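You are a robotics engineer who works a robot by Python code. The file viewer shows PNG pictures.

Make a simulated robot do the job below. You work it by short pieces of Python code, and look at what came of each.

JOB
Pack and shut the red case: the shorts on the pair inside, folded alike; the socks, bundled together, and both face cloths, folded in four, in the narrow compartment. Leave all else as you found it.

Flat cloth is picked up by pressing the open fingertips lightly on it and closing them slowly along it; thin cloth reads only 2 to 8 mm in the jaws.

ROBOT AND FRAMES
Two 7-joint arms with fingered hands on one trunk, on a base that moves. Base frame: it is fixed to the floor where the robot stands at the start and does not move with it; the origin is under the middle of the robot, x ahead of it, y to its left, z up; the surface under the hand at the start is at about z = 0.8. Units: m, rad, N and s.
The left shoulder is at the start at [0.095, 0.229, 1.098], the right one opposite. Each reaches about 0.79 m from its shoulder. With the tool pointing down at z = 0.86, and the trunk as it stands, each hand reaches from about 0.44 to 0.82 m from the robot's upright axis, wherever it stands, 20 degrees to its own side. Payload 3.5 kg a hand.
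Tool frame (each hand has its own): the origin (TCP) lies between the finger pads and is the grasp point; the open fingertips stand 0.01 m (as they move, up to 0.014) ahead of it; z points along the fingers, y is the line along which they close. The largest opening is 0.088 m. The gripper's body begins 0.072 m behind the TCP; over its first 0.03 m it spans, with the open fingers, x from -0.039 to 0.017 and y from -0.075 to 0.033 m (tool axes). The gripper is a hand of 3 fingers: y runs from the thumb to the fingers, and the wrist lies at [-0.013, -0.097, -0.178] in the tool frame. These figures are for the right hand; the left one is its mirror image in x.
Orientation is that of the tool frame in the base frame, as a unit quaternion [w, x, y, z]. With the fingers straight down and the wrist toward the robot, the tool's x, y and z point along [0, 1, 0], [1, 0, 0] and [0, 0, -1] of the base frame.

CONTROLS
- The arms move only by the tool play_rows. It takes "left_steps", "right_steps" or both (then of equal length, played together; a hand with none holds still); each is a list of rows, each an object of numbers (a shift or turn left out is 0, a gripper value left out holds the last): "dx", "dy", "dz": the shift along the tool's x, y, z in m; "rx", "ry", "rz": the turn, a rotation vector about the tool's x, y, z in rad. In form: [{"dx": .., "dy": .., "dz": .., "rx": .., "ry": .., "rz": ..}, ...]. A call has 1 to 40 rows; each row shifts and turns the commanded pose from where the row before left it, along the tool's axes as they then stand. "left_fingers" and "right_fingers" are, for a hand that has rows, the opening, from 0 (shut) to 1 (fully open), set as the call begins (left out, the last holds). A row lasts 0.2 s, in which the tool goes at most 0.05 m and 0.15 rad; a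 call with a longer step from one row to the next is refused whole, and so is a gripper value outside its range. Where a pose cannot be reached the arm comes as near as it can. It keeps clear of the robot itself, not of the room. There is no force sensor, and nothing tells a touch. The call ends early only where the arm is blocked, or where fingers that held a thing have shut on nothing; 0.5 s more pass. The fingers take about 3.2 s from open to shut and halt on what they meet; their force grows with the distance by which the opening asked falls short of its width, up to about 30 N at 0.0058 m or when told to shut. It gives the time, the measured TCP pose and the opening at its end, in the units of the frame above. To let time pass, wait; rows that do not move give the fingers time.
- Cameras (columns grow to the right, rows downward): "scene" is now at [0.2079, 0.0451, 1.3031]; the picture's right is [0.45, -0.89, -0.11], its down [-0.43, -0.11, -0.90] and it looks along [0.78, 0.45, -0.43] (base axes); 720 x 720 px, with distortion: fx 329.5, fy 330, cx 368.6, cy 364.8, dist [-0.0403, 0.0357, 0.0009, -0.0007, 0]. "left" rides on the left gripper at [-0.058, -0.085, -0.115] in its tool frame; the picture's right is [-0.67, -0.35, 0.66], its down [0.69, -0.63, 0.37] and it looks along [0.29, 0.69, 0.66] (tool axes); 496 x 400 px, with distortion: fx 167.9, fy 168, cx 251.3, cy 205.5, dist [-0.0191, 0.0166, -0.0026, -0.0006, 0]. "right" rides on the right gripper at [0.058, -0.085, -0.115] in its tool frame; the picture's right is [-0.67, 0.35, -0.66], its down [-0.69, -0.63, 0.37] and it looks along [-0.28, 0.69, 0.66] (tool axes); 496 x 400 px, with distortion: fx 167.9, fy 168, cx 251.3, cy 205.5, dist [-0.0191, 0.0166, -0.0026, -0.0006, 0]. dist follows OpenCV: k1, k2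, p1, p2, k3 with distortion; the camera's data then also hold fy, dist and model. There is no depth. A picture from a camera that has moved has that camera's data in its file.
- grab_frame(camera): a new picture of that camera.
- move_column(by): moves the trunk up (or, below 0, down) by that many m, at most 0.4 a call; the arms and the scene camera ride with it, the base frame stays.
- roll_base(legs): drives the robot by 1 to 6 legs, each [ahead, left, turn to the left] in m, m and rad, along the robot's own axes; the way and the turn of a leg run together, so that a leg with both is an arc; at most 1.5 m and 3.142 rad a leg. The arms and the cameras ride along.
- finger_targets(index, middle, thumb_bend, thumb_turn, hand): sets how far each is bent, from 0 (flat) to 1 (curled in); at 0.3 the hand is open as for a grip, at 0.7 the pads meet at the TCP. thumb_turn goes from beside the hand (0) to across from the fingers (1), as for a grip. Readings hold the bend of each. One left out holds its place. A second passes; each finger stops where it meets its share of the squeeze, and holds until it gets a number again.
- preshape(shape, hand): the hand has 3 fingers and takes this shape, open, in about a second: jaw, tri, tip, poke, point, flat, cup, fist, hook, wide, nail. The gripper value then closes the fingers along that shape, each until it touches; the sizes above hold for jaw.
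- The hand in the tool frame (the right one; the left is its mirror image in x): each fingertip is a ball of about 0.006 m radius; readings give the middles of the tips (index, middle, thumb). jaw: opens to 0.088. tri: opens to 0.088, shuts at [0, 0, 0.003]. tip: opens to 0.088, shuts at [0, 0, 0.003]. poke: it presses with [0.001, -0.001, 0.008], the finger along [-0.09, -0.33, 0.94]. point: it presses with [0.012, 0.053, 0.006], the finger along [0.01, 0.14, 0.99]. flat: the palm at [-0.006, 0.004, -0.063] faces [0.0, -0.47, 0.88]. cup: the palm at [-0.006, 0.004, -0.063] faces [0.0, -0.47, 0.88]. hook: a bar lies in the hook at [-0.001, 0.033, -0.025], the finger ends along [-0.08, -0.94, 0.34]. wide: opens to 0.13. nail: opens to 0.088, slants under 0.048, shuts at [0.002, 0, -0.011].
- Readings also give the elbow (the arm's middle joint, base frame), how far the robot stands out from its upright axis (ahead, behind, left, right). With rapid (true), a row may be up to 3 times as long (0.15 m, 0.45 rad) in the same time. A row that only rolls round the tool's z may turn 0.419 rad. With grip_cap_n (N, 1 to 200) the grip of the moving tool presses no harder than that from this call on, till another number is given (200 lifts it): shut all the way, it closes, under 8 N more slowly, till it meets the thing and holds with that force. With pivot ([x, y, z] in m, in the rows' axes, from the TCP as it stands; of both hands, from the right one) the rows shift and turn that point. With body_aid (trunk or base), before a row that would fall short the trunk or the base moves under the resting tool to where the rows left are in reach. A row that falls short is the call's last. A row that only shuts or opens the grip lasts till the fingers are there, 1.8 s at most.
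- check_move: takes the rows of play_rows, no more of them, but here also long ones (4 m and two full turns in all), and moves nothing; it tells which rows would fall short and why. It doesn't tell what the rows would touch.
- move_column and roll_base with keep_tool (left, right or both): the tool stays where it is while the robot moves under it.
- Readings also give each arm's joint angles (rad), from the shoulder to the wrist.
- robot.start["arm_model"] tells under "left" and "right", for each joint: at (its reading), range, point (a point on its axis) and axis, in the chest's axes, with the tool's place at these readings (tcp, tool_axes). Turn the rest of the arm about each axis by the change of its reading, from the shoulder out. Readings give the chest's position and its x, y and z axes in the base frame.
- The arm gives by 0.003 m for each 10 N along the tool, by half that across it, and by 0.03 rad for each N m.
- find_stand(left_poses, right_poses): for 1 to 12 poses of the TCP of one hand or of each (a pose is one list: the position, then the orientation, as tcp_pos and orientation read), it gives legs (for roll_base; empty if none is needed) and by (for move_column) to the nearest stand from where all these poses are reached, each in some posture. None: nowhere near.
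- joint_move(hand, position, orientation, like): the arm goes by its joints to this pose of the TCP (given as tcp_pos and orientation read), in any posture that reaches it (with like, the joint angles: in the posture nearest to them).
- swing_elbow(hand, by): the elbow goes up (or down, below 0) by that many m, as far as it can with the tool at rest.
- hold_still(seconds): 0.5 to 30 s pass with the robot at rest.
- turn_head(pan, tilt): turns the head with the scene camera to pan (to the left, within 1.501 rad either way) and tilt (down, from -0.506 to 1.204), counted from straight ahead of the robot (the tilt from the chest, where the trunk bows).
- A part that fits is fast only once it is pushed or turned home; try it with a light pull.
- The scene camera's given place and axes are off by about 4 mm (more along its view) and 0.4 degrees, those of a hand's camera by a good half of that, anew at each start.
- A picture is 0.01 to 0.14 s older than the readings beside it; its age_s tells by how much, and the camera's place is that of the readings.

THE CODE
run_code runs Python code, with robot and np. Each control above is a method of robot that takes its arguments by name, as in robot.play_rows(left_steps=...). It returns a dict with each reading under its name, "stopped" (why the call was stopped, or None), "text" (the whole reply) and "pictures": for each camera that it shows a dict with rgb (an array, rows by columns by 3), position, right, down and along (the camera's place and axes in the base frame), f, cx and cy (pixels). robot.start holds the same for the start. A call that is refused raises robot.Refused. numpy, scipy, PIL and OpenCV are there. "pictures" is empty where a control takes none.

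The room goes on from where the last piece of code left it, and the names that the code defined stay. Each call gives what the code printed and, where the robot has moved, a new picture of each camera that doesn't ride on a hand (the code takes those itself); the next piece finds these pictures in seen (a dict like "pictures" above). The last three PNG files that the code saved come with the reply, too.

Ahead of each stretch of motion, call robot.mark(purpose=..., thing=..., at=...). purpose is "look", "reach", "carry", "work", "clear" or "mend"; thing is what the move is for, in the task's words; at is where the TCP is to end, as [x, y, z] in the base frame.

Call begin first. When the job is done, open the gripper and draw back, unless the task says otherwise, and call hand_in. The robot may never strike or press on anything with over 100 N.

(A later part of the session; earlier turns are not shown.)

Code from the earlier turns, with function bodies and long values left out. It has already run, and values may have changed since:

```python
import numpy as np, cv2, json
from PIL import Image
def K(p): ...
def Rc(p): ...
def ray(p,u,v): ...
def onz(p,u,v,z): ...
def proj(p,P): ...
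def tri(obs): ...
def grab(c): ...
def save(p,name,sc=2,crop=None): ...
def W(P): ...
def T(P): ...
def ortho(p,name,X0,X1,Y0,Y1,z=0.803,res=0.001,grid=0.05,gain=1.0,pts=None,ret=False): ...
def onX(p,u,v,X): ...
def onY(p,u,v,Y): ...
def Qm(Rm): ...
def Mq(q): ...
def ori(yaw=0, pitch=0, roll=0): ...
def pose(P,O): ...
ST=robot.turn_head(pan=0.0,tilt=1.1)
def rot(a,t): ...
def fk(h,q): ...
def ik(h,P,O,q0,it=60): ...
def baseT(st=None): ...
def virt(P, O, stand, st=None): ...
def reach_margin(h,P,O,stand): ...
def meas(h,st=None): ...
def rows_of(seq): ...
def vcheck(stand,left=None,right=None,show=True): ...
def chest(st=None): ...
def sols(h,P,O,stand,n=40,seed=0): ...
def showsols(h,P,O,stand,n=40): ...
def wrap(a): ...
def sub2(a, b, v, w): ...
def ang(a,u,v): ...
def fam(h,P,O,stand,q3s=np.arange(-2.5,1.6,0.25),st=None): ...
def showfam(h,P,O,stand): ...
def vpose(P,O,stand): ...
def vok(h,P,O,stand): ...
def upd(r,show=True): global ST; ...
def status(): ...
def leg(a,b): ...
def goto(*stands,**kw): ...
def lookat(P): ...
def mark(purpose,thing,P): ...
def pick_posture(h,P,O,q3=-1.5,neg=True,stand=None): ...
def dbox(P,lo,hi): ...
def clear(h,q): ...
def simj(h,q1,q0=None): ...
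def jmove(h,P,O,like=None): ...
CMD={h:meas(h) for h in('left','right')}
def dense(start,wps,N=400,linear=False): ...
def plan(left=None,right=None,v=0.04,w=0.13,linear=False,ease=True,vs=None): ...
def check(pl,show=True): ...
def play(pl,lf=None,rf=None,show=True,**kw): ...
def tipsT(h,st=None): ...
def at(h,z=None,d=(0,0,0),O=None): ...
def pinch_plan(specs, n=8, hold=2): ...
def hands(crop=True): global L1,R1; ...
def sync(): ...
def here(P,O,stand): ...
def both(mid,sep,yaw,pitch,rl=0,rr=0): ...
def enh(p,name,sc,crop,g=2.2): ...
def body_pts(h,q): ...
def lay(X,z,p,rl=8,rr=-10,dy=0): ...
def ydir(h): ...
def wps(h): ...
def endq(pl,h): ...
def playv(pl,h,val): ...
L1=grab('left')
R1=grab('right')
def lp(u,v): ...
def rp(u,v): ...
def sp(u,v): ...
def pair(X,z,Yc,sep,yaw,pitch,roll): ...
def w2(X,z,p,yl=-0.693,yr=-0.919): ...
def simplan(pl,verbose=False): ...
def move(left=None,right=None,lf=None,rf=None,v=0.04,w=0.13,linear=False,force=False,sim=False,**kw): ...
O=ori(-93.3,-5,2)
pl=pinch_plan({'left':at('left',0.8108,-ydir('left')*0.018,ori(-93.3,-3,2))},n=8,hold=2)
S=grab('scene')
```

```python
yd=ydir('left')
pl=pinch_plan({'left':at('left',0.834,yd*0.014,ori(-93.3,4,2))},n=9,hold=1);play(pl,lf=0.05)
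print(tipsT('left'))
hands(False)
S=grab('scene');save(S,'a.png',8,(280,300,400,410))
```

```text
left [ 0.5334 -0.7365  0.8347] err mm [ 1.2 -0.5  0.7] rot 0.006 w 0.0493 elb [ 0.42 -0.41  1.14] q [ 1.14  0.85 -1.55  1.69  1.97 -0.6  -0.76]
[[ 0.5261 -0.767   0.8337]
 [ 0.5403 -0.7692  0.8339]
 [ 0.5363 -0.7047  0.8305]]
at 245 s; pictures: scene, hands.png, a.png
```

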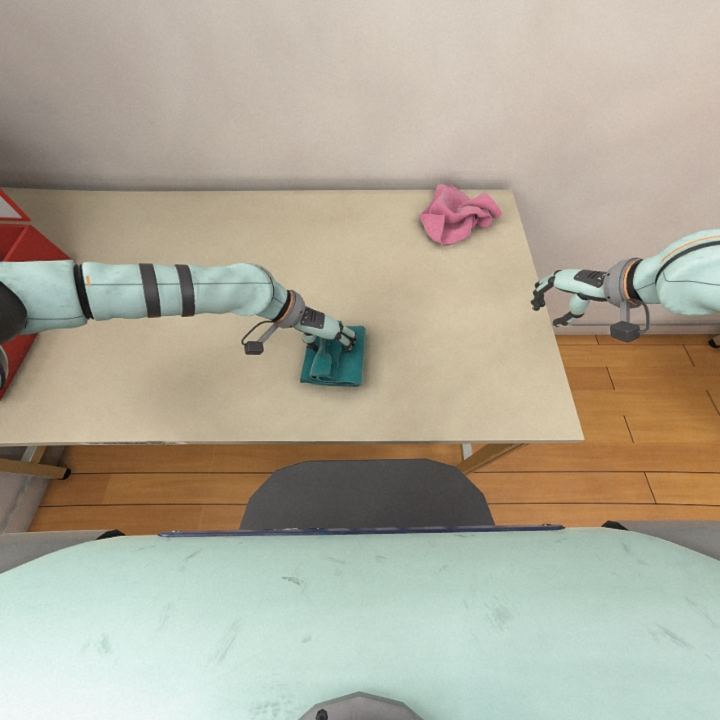

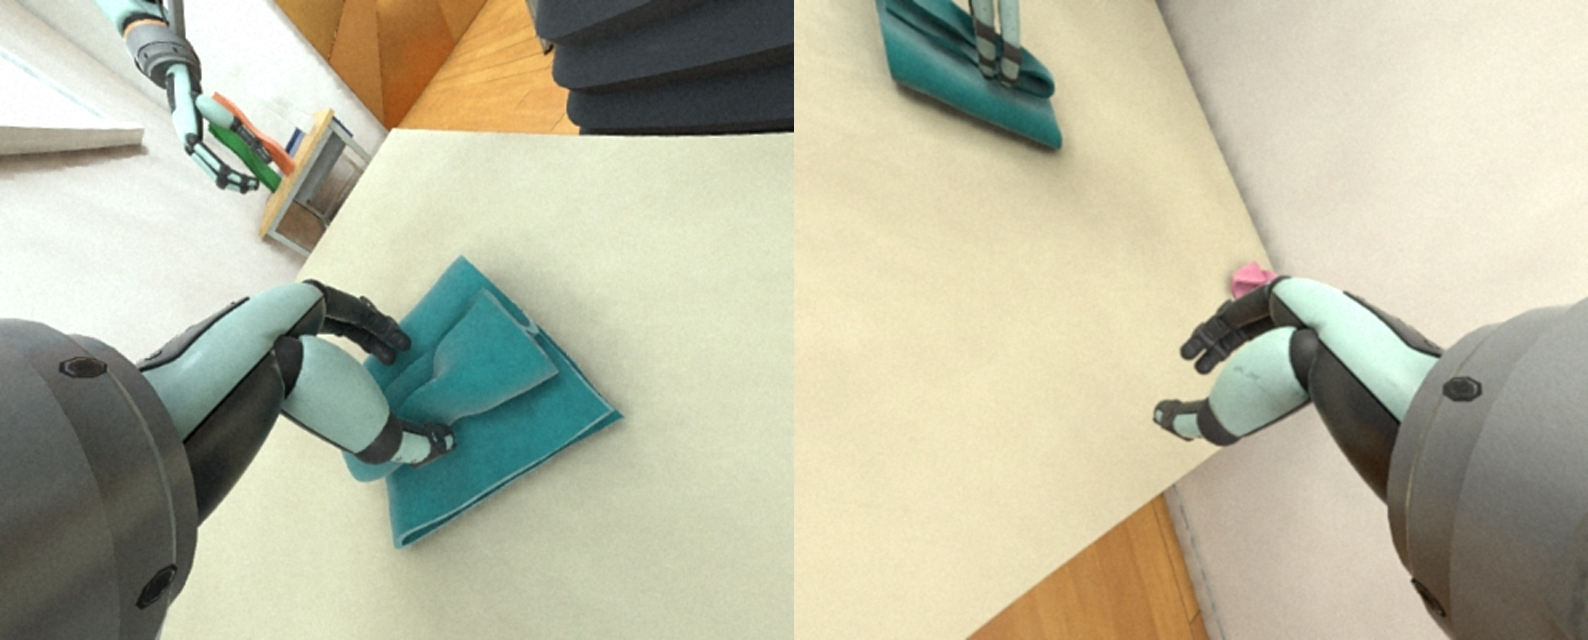

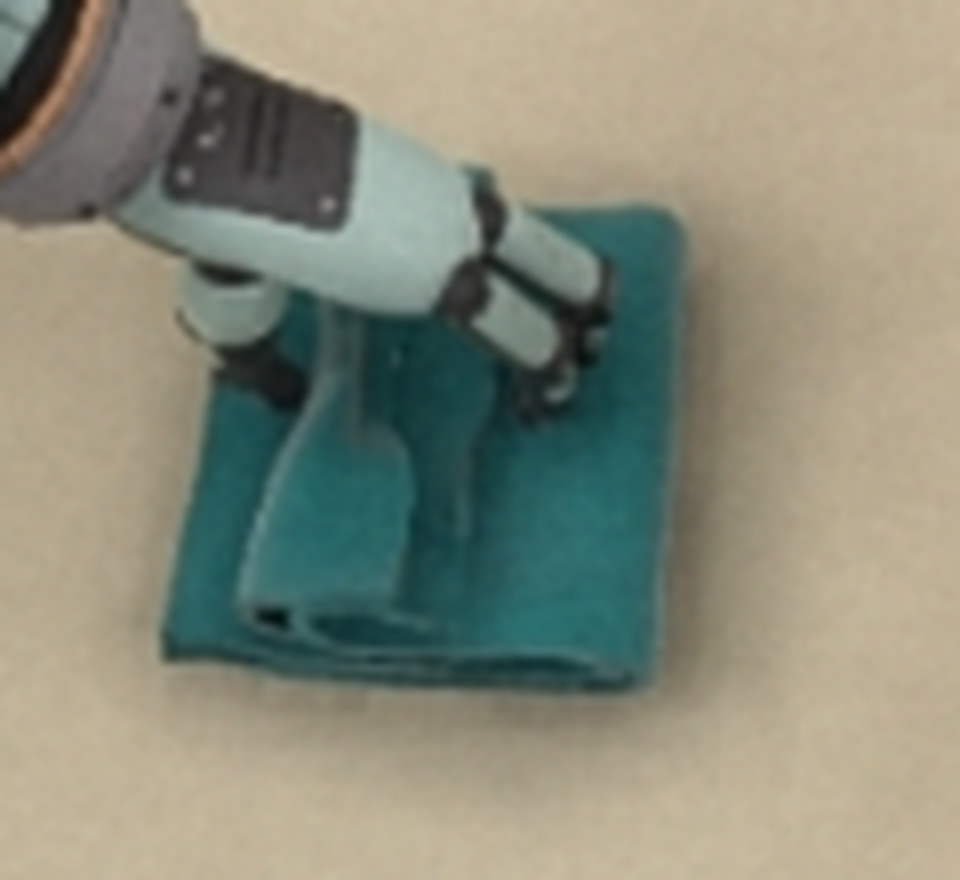

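```python
O=ori(-93.3,-8,2)
P=CMD['left'][0]
move([([P[0],P[1],0.8345],O),([P[0]+0.002,P[1]+0.035,0.837],O),([P[0]+0.004,P[1]+0.07,0.837],O),([P[0]+0.006,P[1]+0.105,0.832],O)],None,v=0.014,w=0.1)
print(tipsT('left'))
hands(False)
S=grab('scene');save(S,'a.png',8,(270,300,390,410))
```

```text
left [ 0.5394 -0.6305  0.8331] err mm [1.2 0.5 1.1] rot 0.006 w 0.0493 elb [ 0.4  -0.37  1.18] q [ 1.21  1.03 -1.65  1.73  1.98 -0.72 -0.76]
[[ 0.5321 -0.6602  0.8259]
 [ 0.5462 -0.6624  0.8257]
 [ 0.5423 -0.5986  0.8355]]
at 248 s; pictures: scene, hands.png, a.png
```

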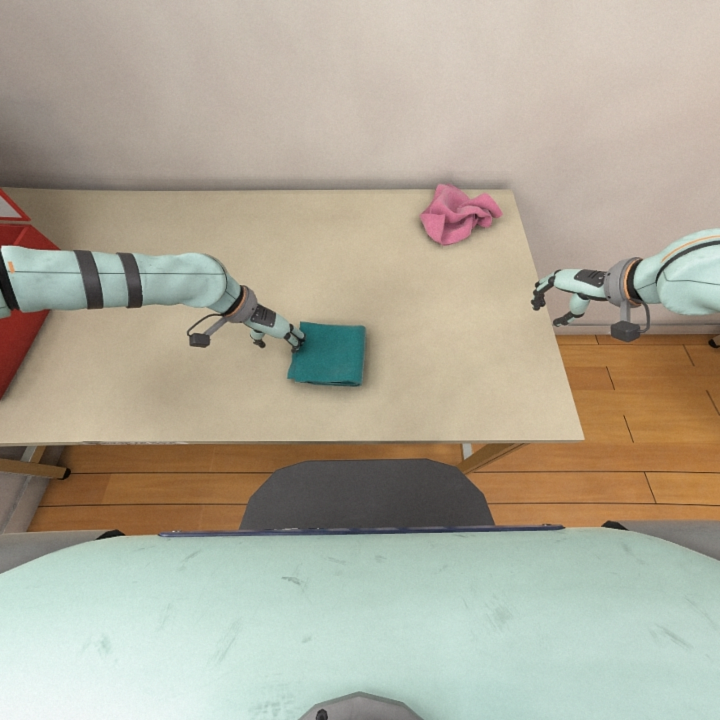

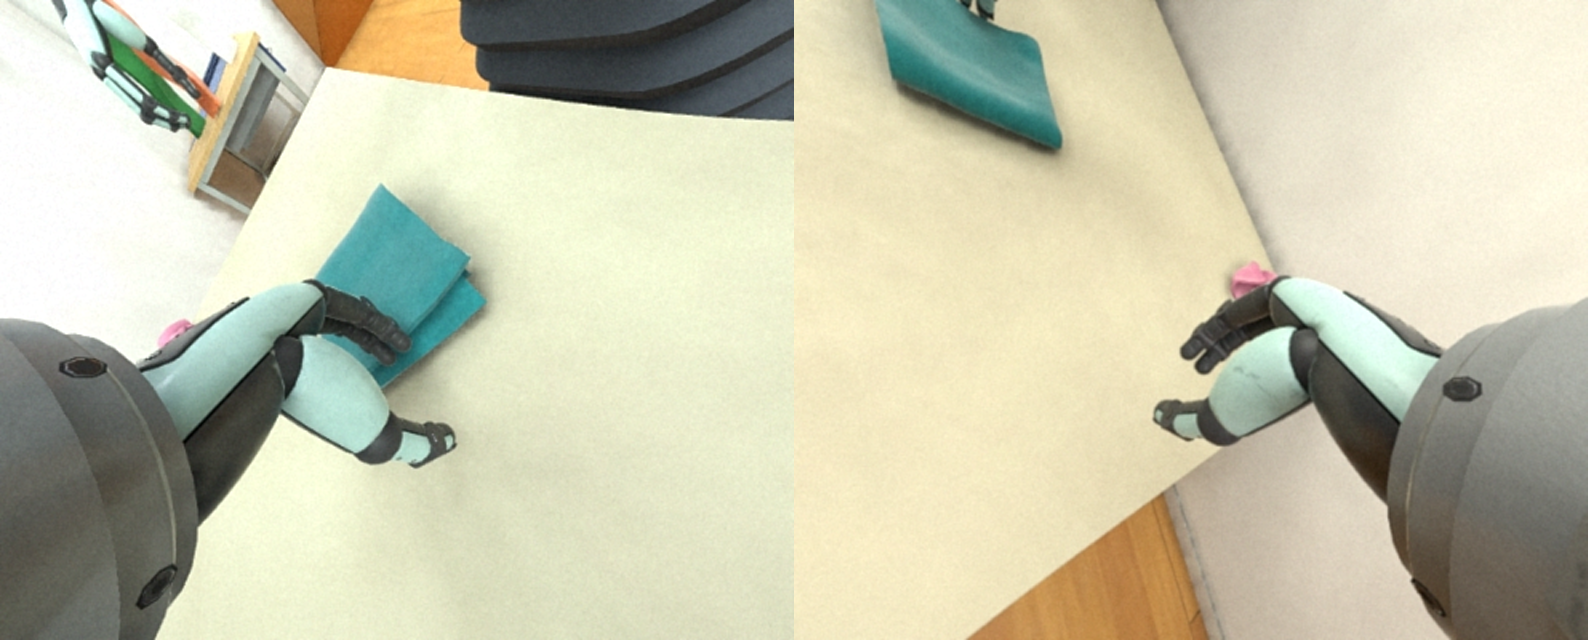

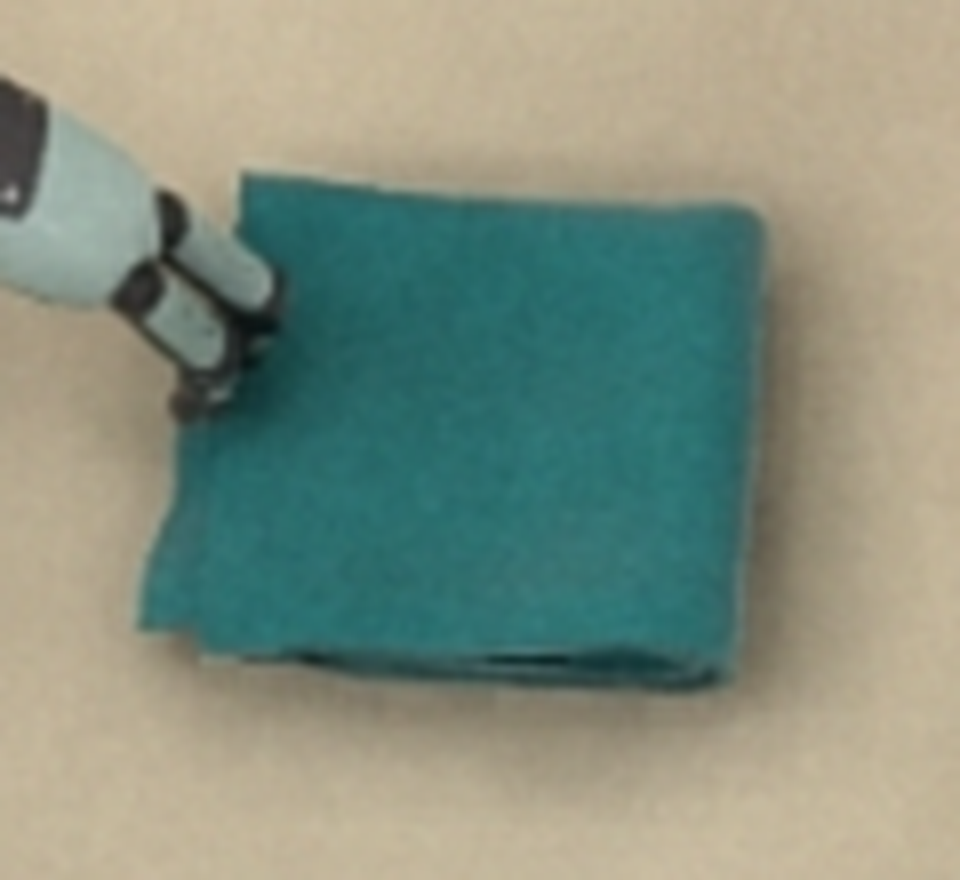

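```python
import inspect
status()
```

```text
t 248.0 base [ 0.124 -0.807  0.252] trunk [-0.295, 0.16]
left [ 0.5394 -0.6305  0.8331] w 0.0493 elbow [ 0.4  -0.37  1.18] q [ 1.21  1.03 -1.65  1.73  1.98 -0.72 -0.76]
right [ 0.5408 -1.119   0.9415] w 0.0299 elbow [ 0.25 -1.34  1.24] q [ 0.73  1.62 -1.04  2.1   1.46 -0.61  0.37]
at 248 s; pictures: none, as the robot has not moved
```

```python
S=grab('scene');Image.fromarray(S['rgb']).resize((1080,1080),Image.BICUBIC).save('scene.png')
ortho(S,'o1.png',0.36,1.10,-1.25,-0.45,z=0.805,res=0.0008)
hands(False)
```

```text
at 248 s; pictures: scene.png, o1.png, hands.png
```

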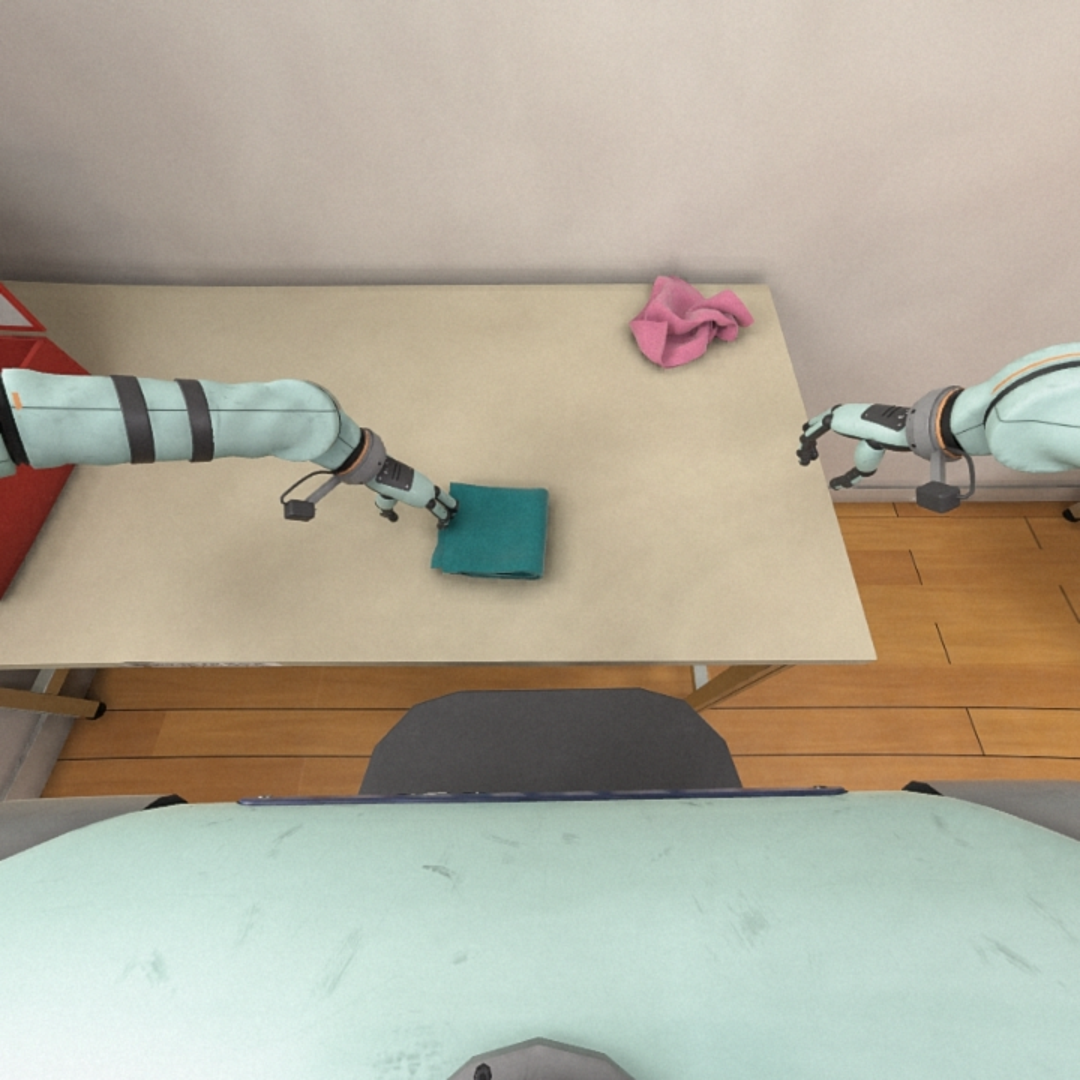

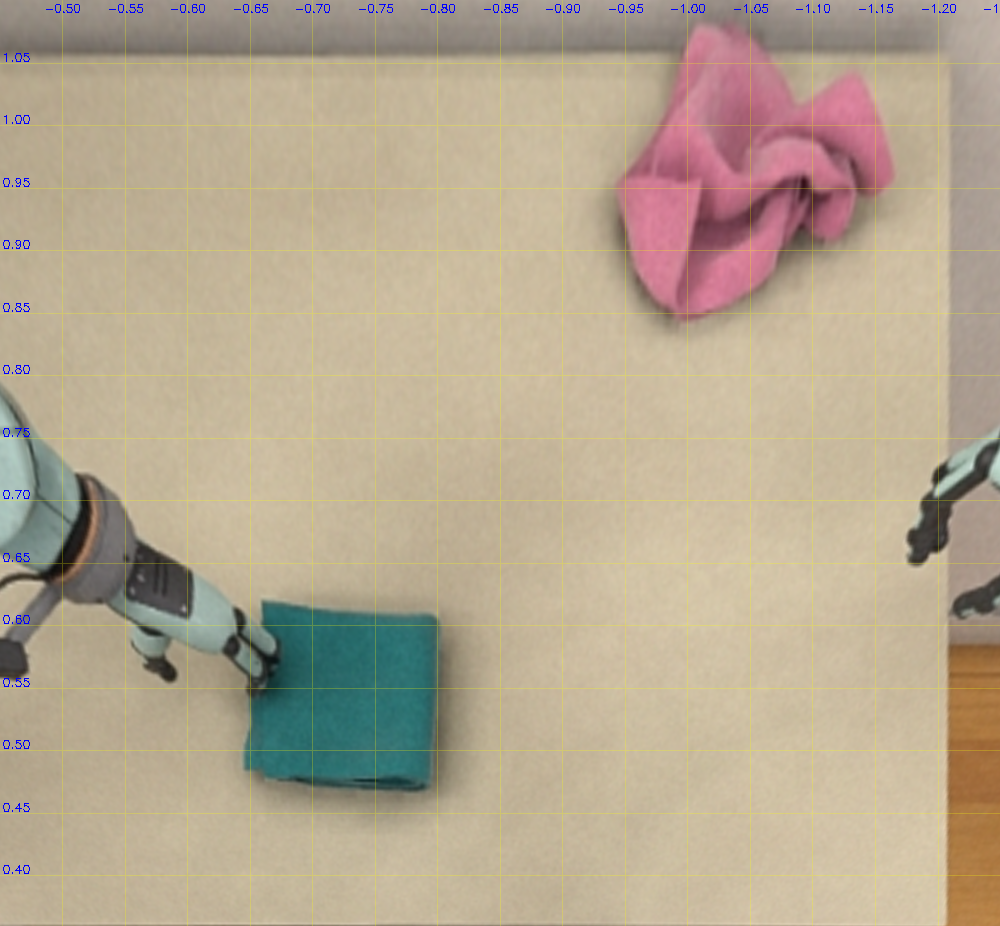

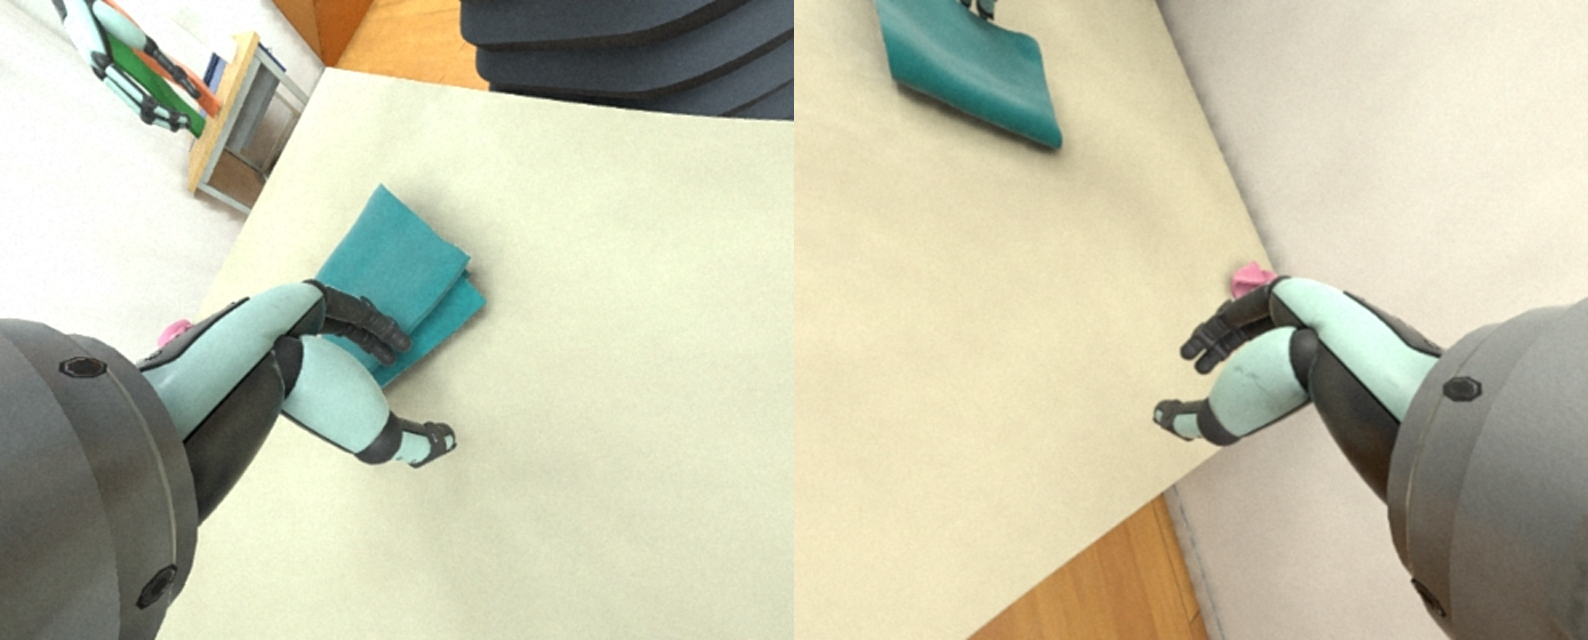

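```python
def zoom(p,u0,u1,v0,v1,k,name=None,gain=1.0,step=10):
    im=cv2.resize(p['rgb'][v0:v1,u0:u1],None,fx=k,fy=k,interpolation=cv2.INTER_CUBIC)
    im=np.clip(im.astype(float)*gain,0,255).astype(np.uint8)
    for u in range(int(np.ceil(u0/step)*step),u1,step):
        x=int((u-u0+0.5)*k);cv2.line(im,(x,0),(x,8),(0,0,255),1)
        if u%(2*step)==0: cv2.putText(im,str(u),(x-12,20),0,0.4,(0,0,255),1)
    for v in range(int(np.ceil(v0/step)*step),v1,step):
        y=int((v-v0+0.5)*k);cv2.line(im,(0,y),(8,y),(0,0,255),1)
        if v%(2*step)==0: cv2.putText(im,str(v),(10,y+4),0,0.4,(0,0,255),1)
    if name: Image.fromarray(im).save(name)
    return im
zoom(S,275,385,305,400,9,'a.png',1.4)
zoom(L1,185,320,100,255,6,'b.png',1.1)
zoom(R1,40,185,0,110,7,'c.png',1.2)
```

```text
at 248 s; pictures: a.png, b.png, c.png
```

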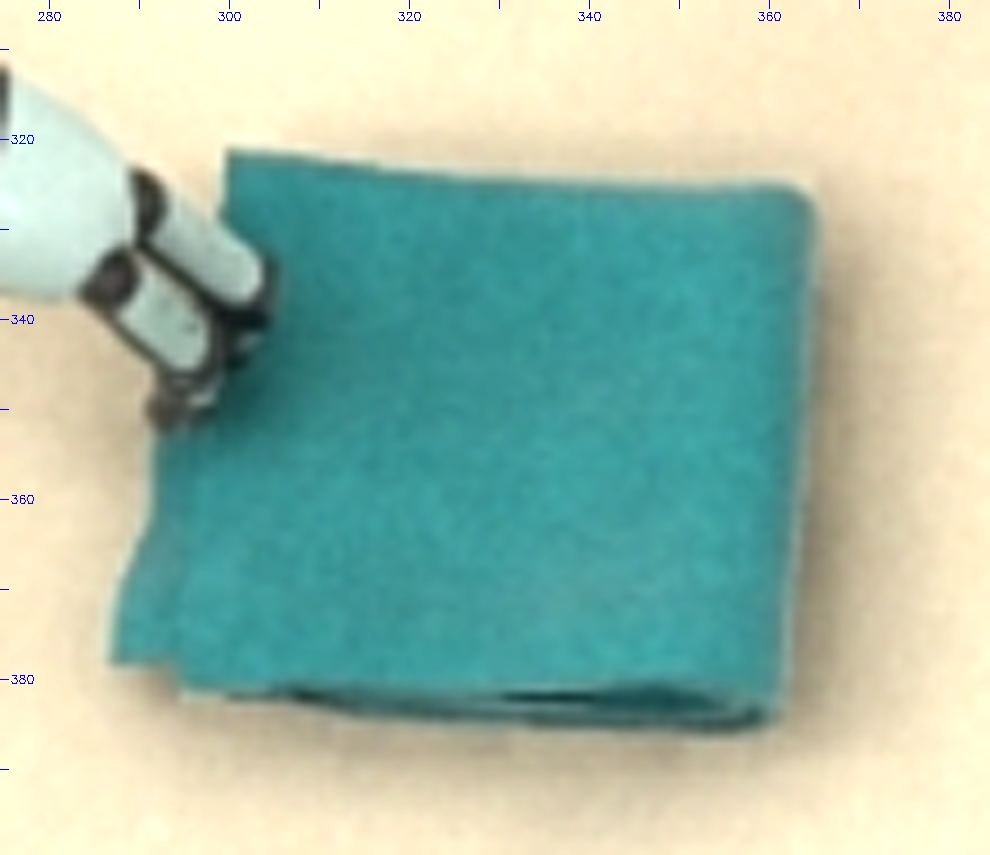

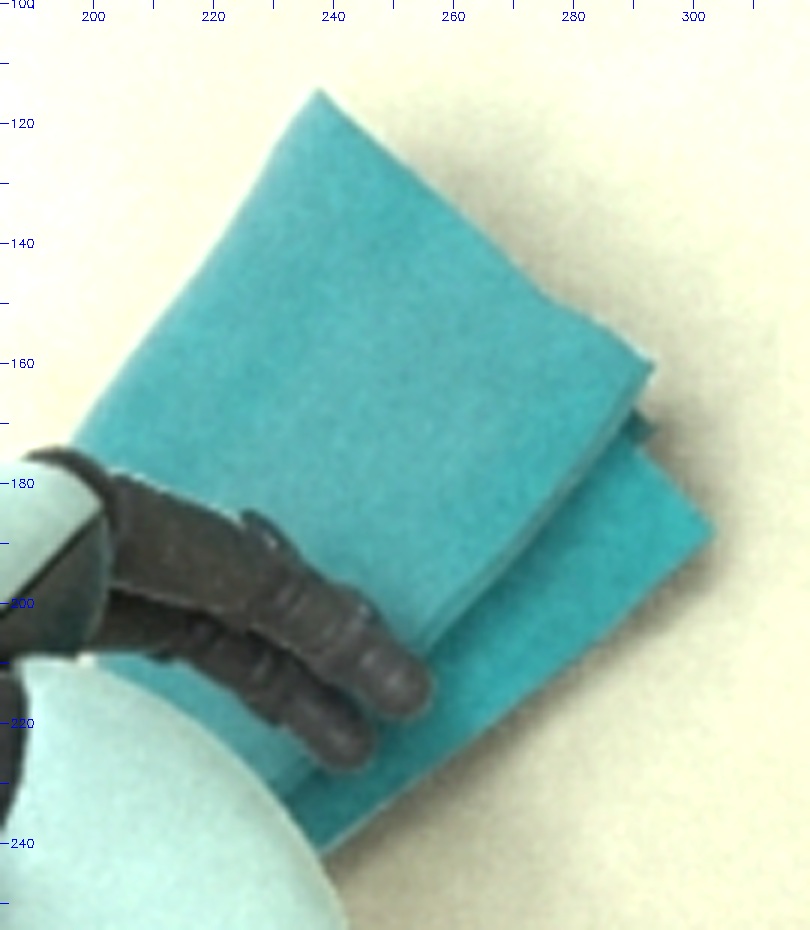

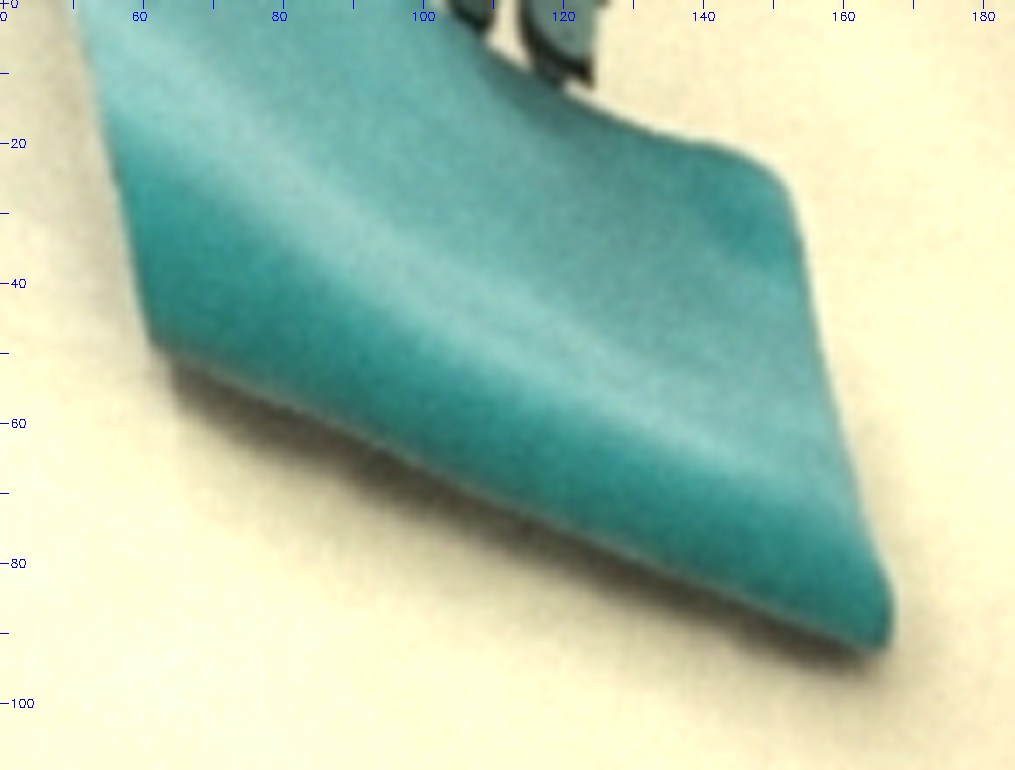

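```python
def t3(*o):
    X,e=tri(list(o));print(T(X).round(4),e);return T(X)
t3((S,294.5,381.7),(L1,293.5,160.5))
t3((S,286.7,378),(L1,303.7,188))
t3((S,362,382),(L1,237.7,114.3))
t3((S,361,384.5),(R1,61,48.5))
t3((S,364.5,327.5),(R1,167,87))
t3((S,299.8,321),(R1,150,23))
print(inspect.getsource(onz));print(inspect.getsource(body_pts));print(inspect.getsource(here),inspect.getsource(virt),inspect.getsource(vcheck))
for z in (0.803,0.81): print(T(onz(L1,293.5,171,z)).round(3))
```

```text
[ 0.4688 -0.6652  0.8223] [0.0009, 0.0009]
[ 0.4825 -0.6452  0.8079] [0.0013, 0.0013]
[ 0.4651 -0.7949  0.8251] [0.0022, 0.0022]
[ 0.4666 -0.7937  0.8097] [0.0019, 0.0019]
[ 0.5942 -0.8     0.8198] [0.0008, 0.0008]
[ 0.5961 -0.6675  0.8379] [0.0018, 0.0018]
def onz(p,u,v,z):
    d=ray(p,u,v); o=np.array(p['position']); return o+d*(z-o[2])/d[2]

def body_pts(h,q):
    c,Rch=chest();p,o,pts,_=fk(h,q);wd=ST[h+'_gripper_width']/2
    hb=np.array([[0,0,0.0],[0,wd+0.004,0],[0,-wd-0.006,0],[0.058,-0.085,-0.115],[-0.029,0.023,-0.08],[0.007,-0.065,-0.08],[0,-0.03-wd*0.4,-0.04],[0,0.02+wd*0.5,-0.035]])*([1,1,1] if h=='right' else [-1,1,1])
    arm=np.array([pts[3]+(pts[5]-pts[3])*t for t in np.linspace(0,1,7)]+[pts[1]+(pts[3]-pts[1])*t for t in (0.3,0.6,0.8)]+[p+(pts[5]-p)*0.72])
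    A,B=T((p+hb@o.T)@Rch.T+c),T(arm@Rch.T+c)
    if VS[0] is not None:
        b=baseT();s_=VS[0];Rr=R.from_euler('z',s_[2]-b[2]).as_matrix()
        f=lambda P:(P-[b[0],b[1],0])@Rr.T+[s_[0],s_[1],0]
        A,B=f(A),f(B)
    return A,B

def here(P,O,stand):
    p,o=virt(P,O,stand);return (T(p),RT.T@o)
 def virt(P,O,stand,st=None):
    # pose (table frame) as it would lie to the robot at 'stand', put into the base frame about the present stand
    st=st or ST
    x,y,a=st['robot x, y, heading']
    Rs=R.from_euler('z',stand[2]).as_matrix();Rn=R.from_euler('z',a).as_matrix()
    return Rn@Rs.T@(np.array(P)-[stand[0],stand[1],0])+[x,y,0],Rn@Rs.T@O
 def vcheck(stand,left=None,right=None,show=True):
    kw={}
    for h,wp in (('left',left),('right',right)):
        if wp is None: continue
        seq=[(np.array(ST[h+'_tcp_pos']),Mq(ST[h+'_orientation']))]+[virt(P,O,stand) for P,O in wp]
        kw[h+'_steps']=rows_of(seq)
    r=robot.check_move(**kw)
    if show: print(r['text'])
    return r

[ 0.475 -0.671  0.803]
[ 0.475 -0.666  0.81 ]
at 248 s; pictures: none, as the robot has not moved
```

```python
O=ori(-92.7,-8,0)
G=np.array([0.5305,-0.788,0.8145])
mark('reach','teal face cloth',G)
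wp=[([0.538,-0.64,0.868],ori(-93,-8,1)),([0.534,-0.71,0.885],O),([0.5305,-0.785,0.862],O),(G+[0,0,0.02],O),(G,O)]
pl=plan(wp,None,v=0.035);print(simplan(pl,True),check(pl))
move(wp,None,lf=0.03,v=0.035)
print(tipsT('left'))
hands()
```

```text
left rows 8 clear {'lid': 0.462, 'case': 0.345, 'wall': 0.469, 'tab': 0.101} err 0.0001 q4max 1.8 q [ 1.33  0.59 -1.73  1.56  1.8  -0.65 -0.34]
['every row is in reach']
True True
left [ 0.5313 -0.789   0.8166] err mm [ 0.8 -1.   2.1] rot 0.005 w 0.0301 elb [ 0.46 -0.49  1.16] q [ 1.35  0.6  -1.74  1.57  1.78 -0.64 -0.31]
[[ 0.5257 -0.8083  0.8105]
 [ 0.5394 -0.8097  0.8113]
 [ 0.5322 -0.7668  0.8183]]
at 250 s; pictures: scene, hands.png
```

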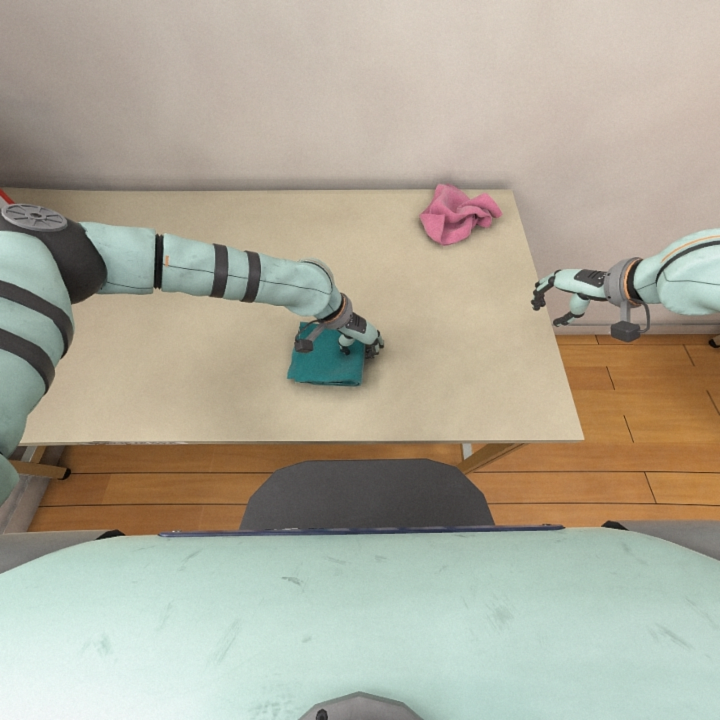

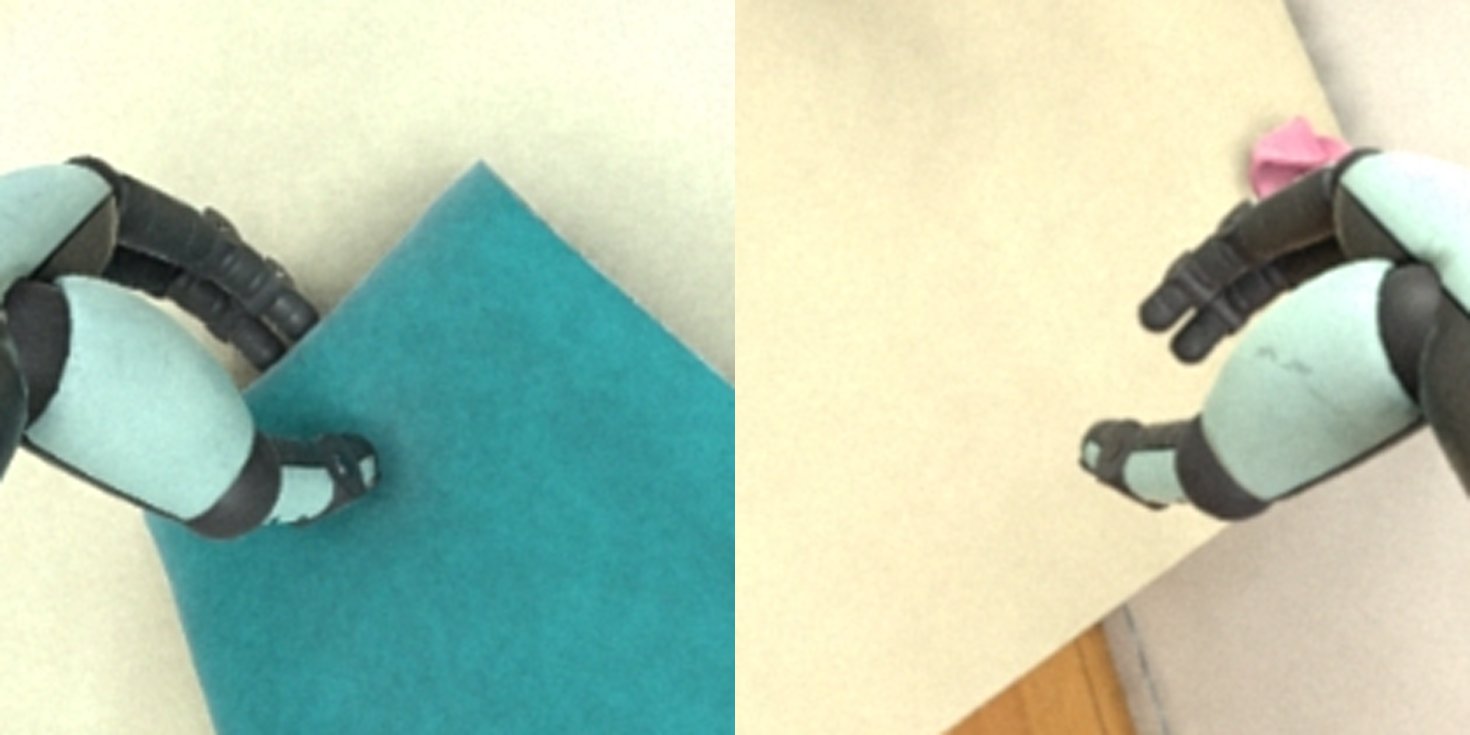

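```python
O2=ori(-92.7,-11,0)
mark('reach','teal face cloth',[0.531,-0.776,0.812])
pl=pinch_plan({'left':([0.531,-0.776,0.8122],O2)},n=6,hold=2)
play(pl,lf=0.0)
print(tipsT('left'))
hands()
S=grab('scene');zoom(S,275,400,290,400,8,'a.png',1.4);R1=grab('right');zoom(R1,0,200,0,130,5,'c.png',1.2);None
```

```text
left [ 0.5326 -0.7758  0.8151] err mm [1.6 0.2 2.9] rot 0.009 w 0.0 elb [ 0.46 -0.49  1.17] q [ 1.37  0.6  -1.78  1.58  1.76 -0.67 -0.26]
[[ 0.5281 -0.777   0.812 ]
 [ 0.5413 -0.7774  0.8108]
 [ 0.5341 -0.7603  0.8163]]
at 252 s; pictures: scene, hands.png, a.png, c.png
```

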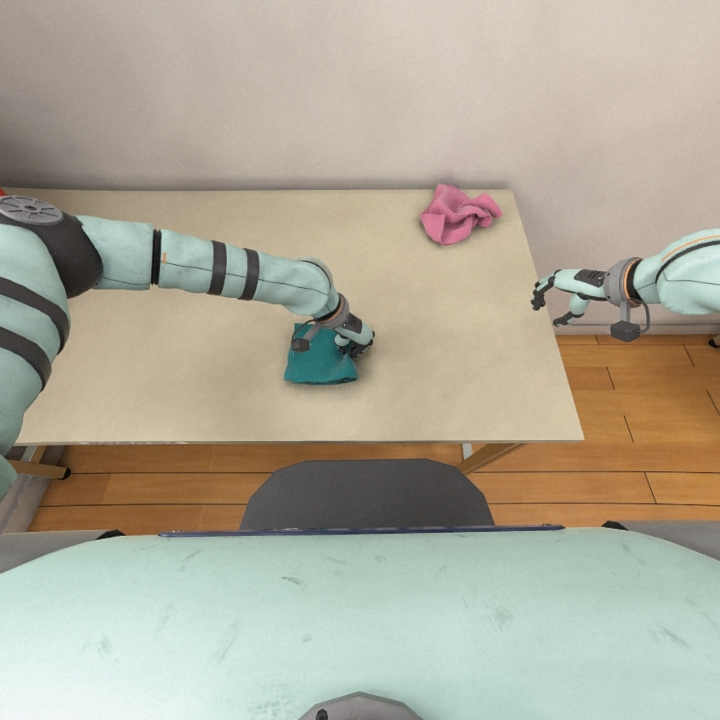

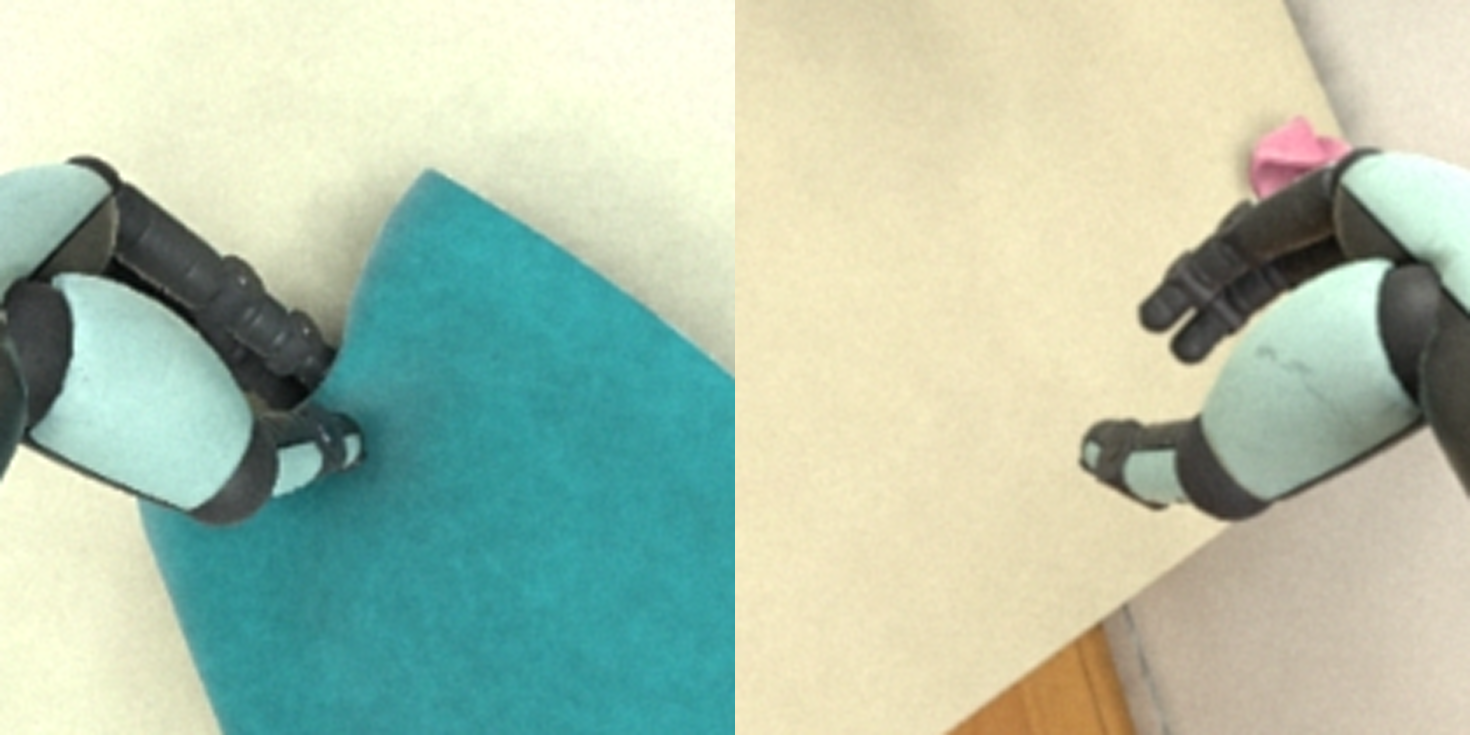

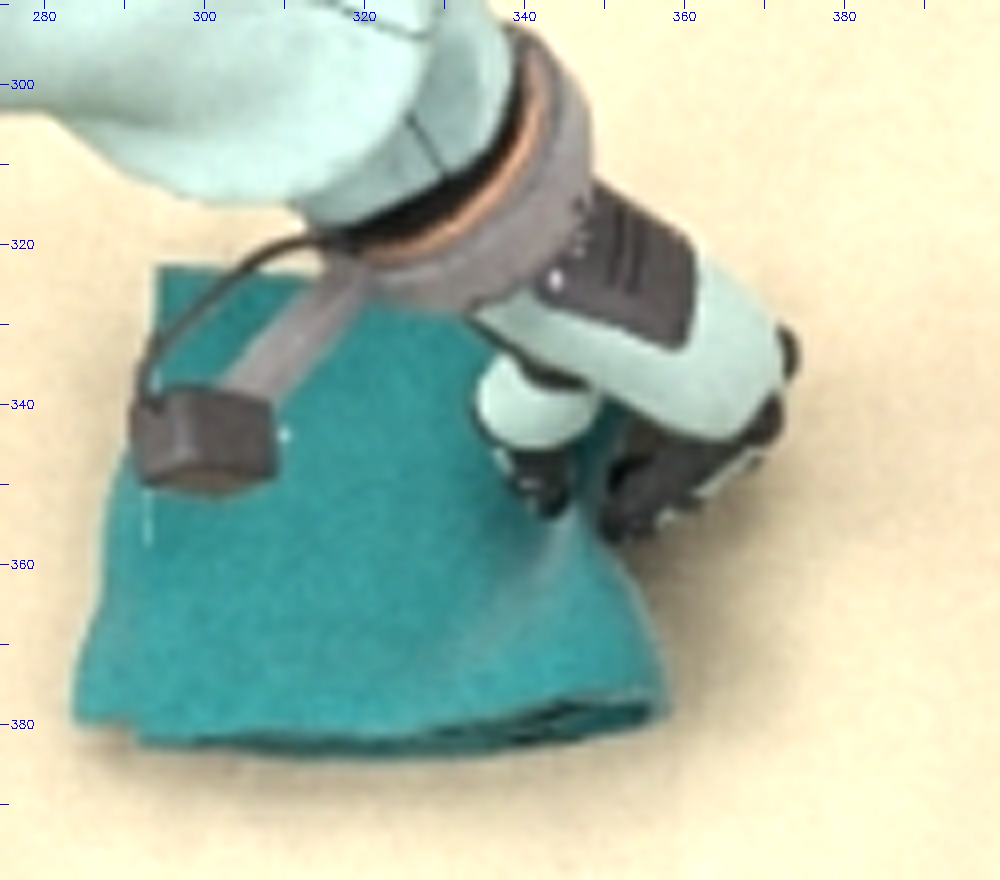

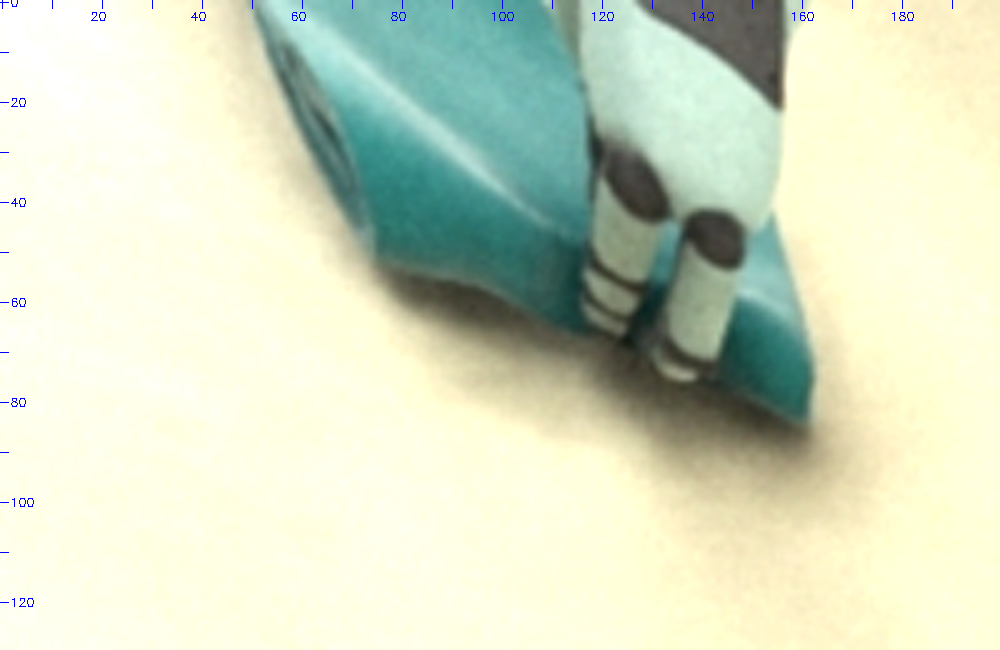

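```python
mark('carry','teal face cloth',[0.55,-0.70,0.965])
wp=[([0.531,-0.772,0.84],ori(-92.7,-11,0)),([0.535,-0.745,0.895],ori(-92,-6,0)),([0.55,-0.70,0.965],ori(-80,2,0))]
move(wp,None,v=0.022,w=0.1)
print(tipsT('left'))
hands(False)
S=grab('scene');zoom(S,230,400,250,400,6,'a.png',1.3);None
```

```text
left [ 0.5504 -0.6996  0.9661] err mm [0.4 0.4 1.1] rot 0.006 w 0.0 elb [ 0.4  -0.37  1.25] q [ 1.45  1.12 -1.6   1.95  2.   -0.65 -0.32]
[[ 0.5452 -0.7039  0.9621]
 [ 0.5597 -0.7018  0.9607]
 [ 0.5497 -0.6854  0.9644]]
at 256 s; pictures: scene, hands.png, a.png
```

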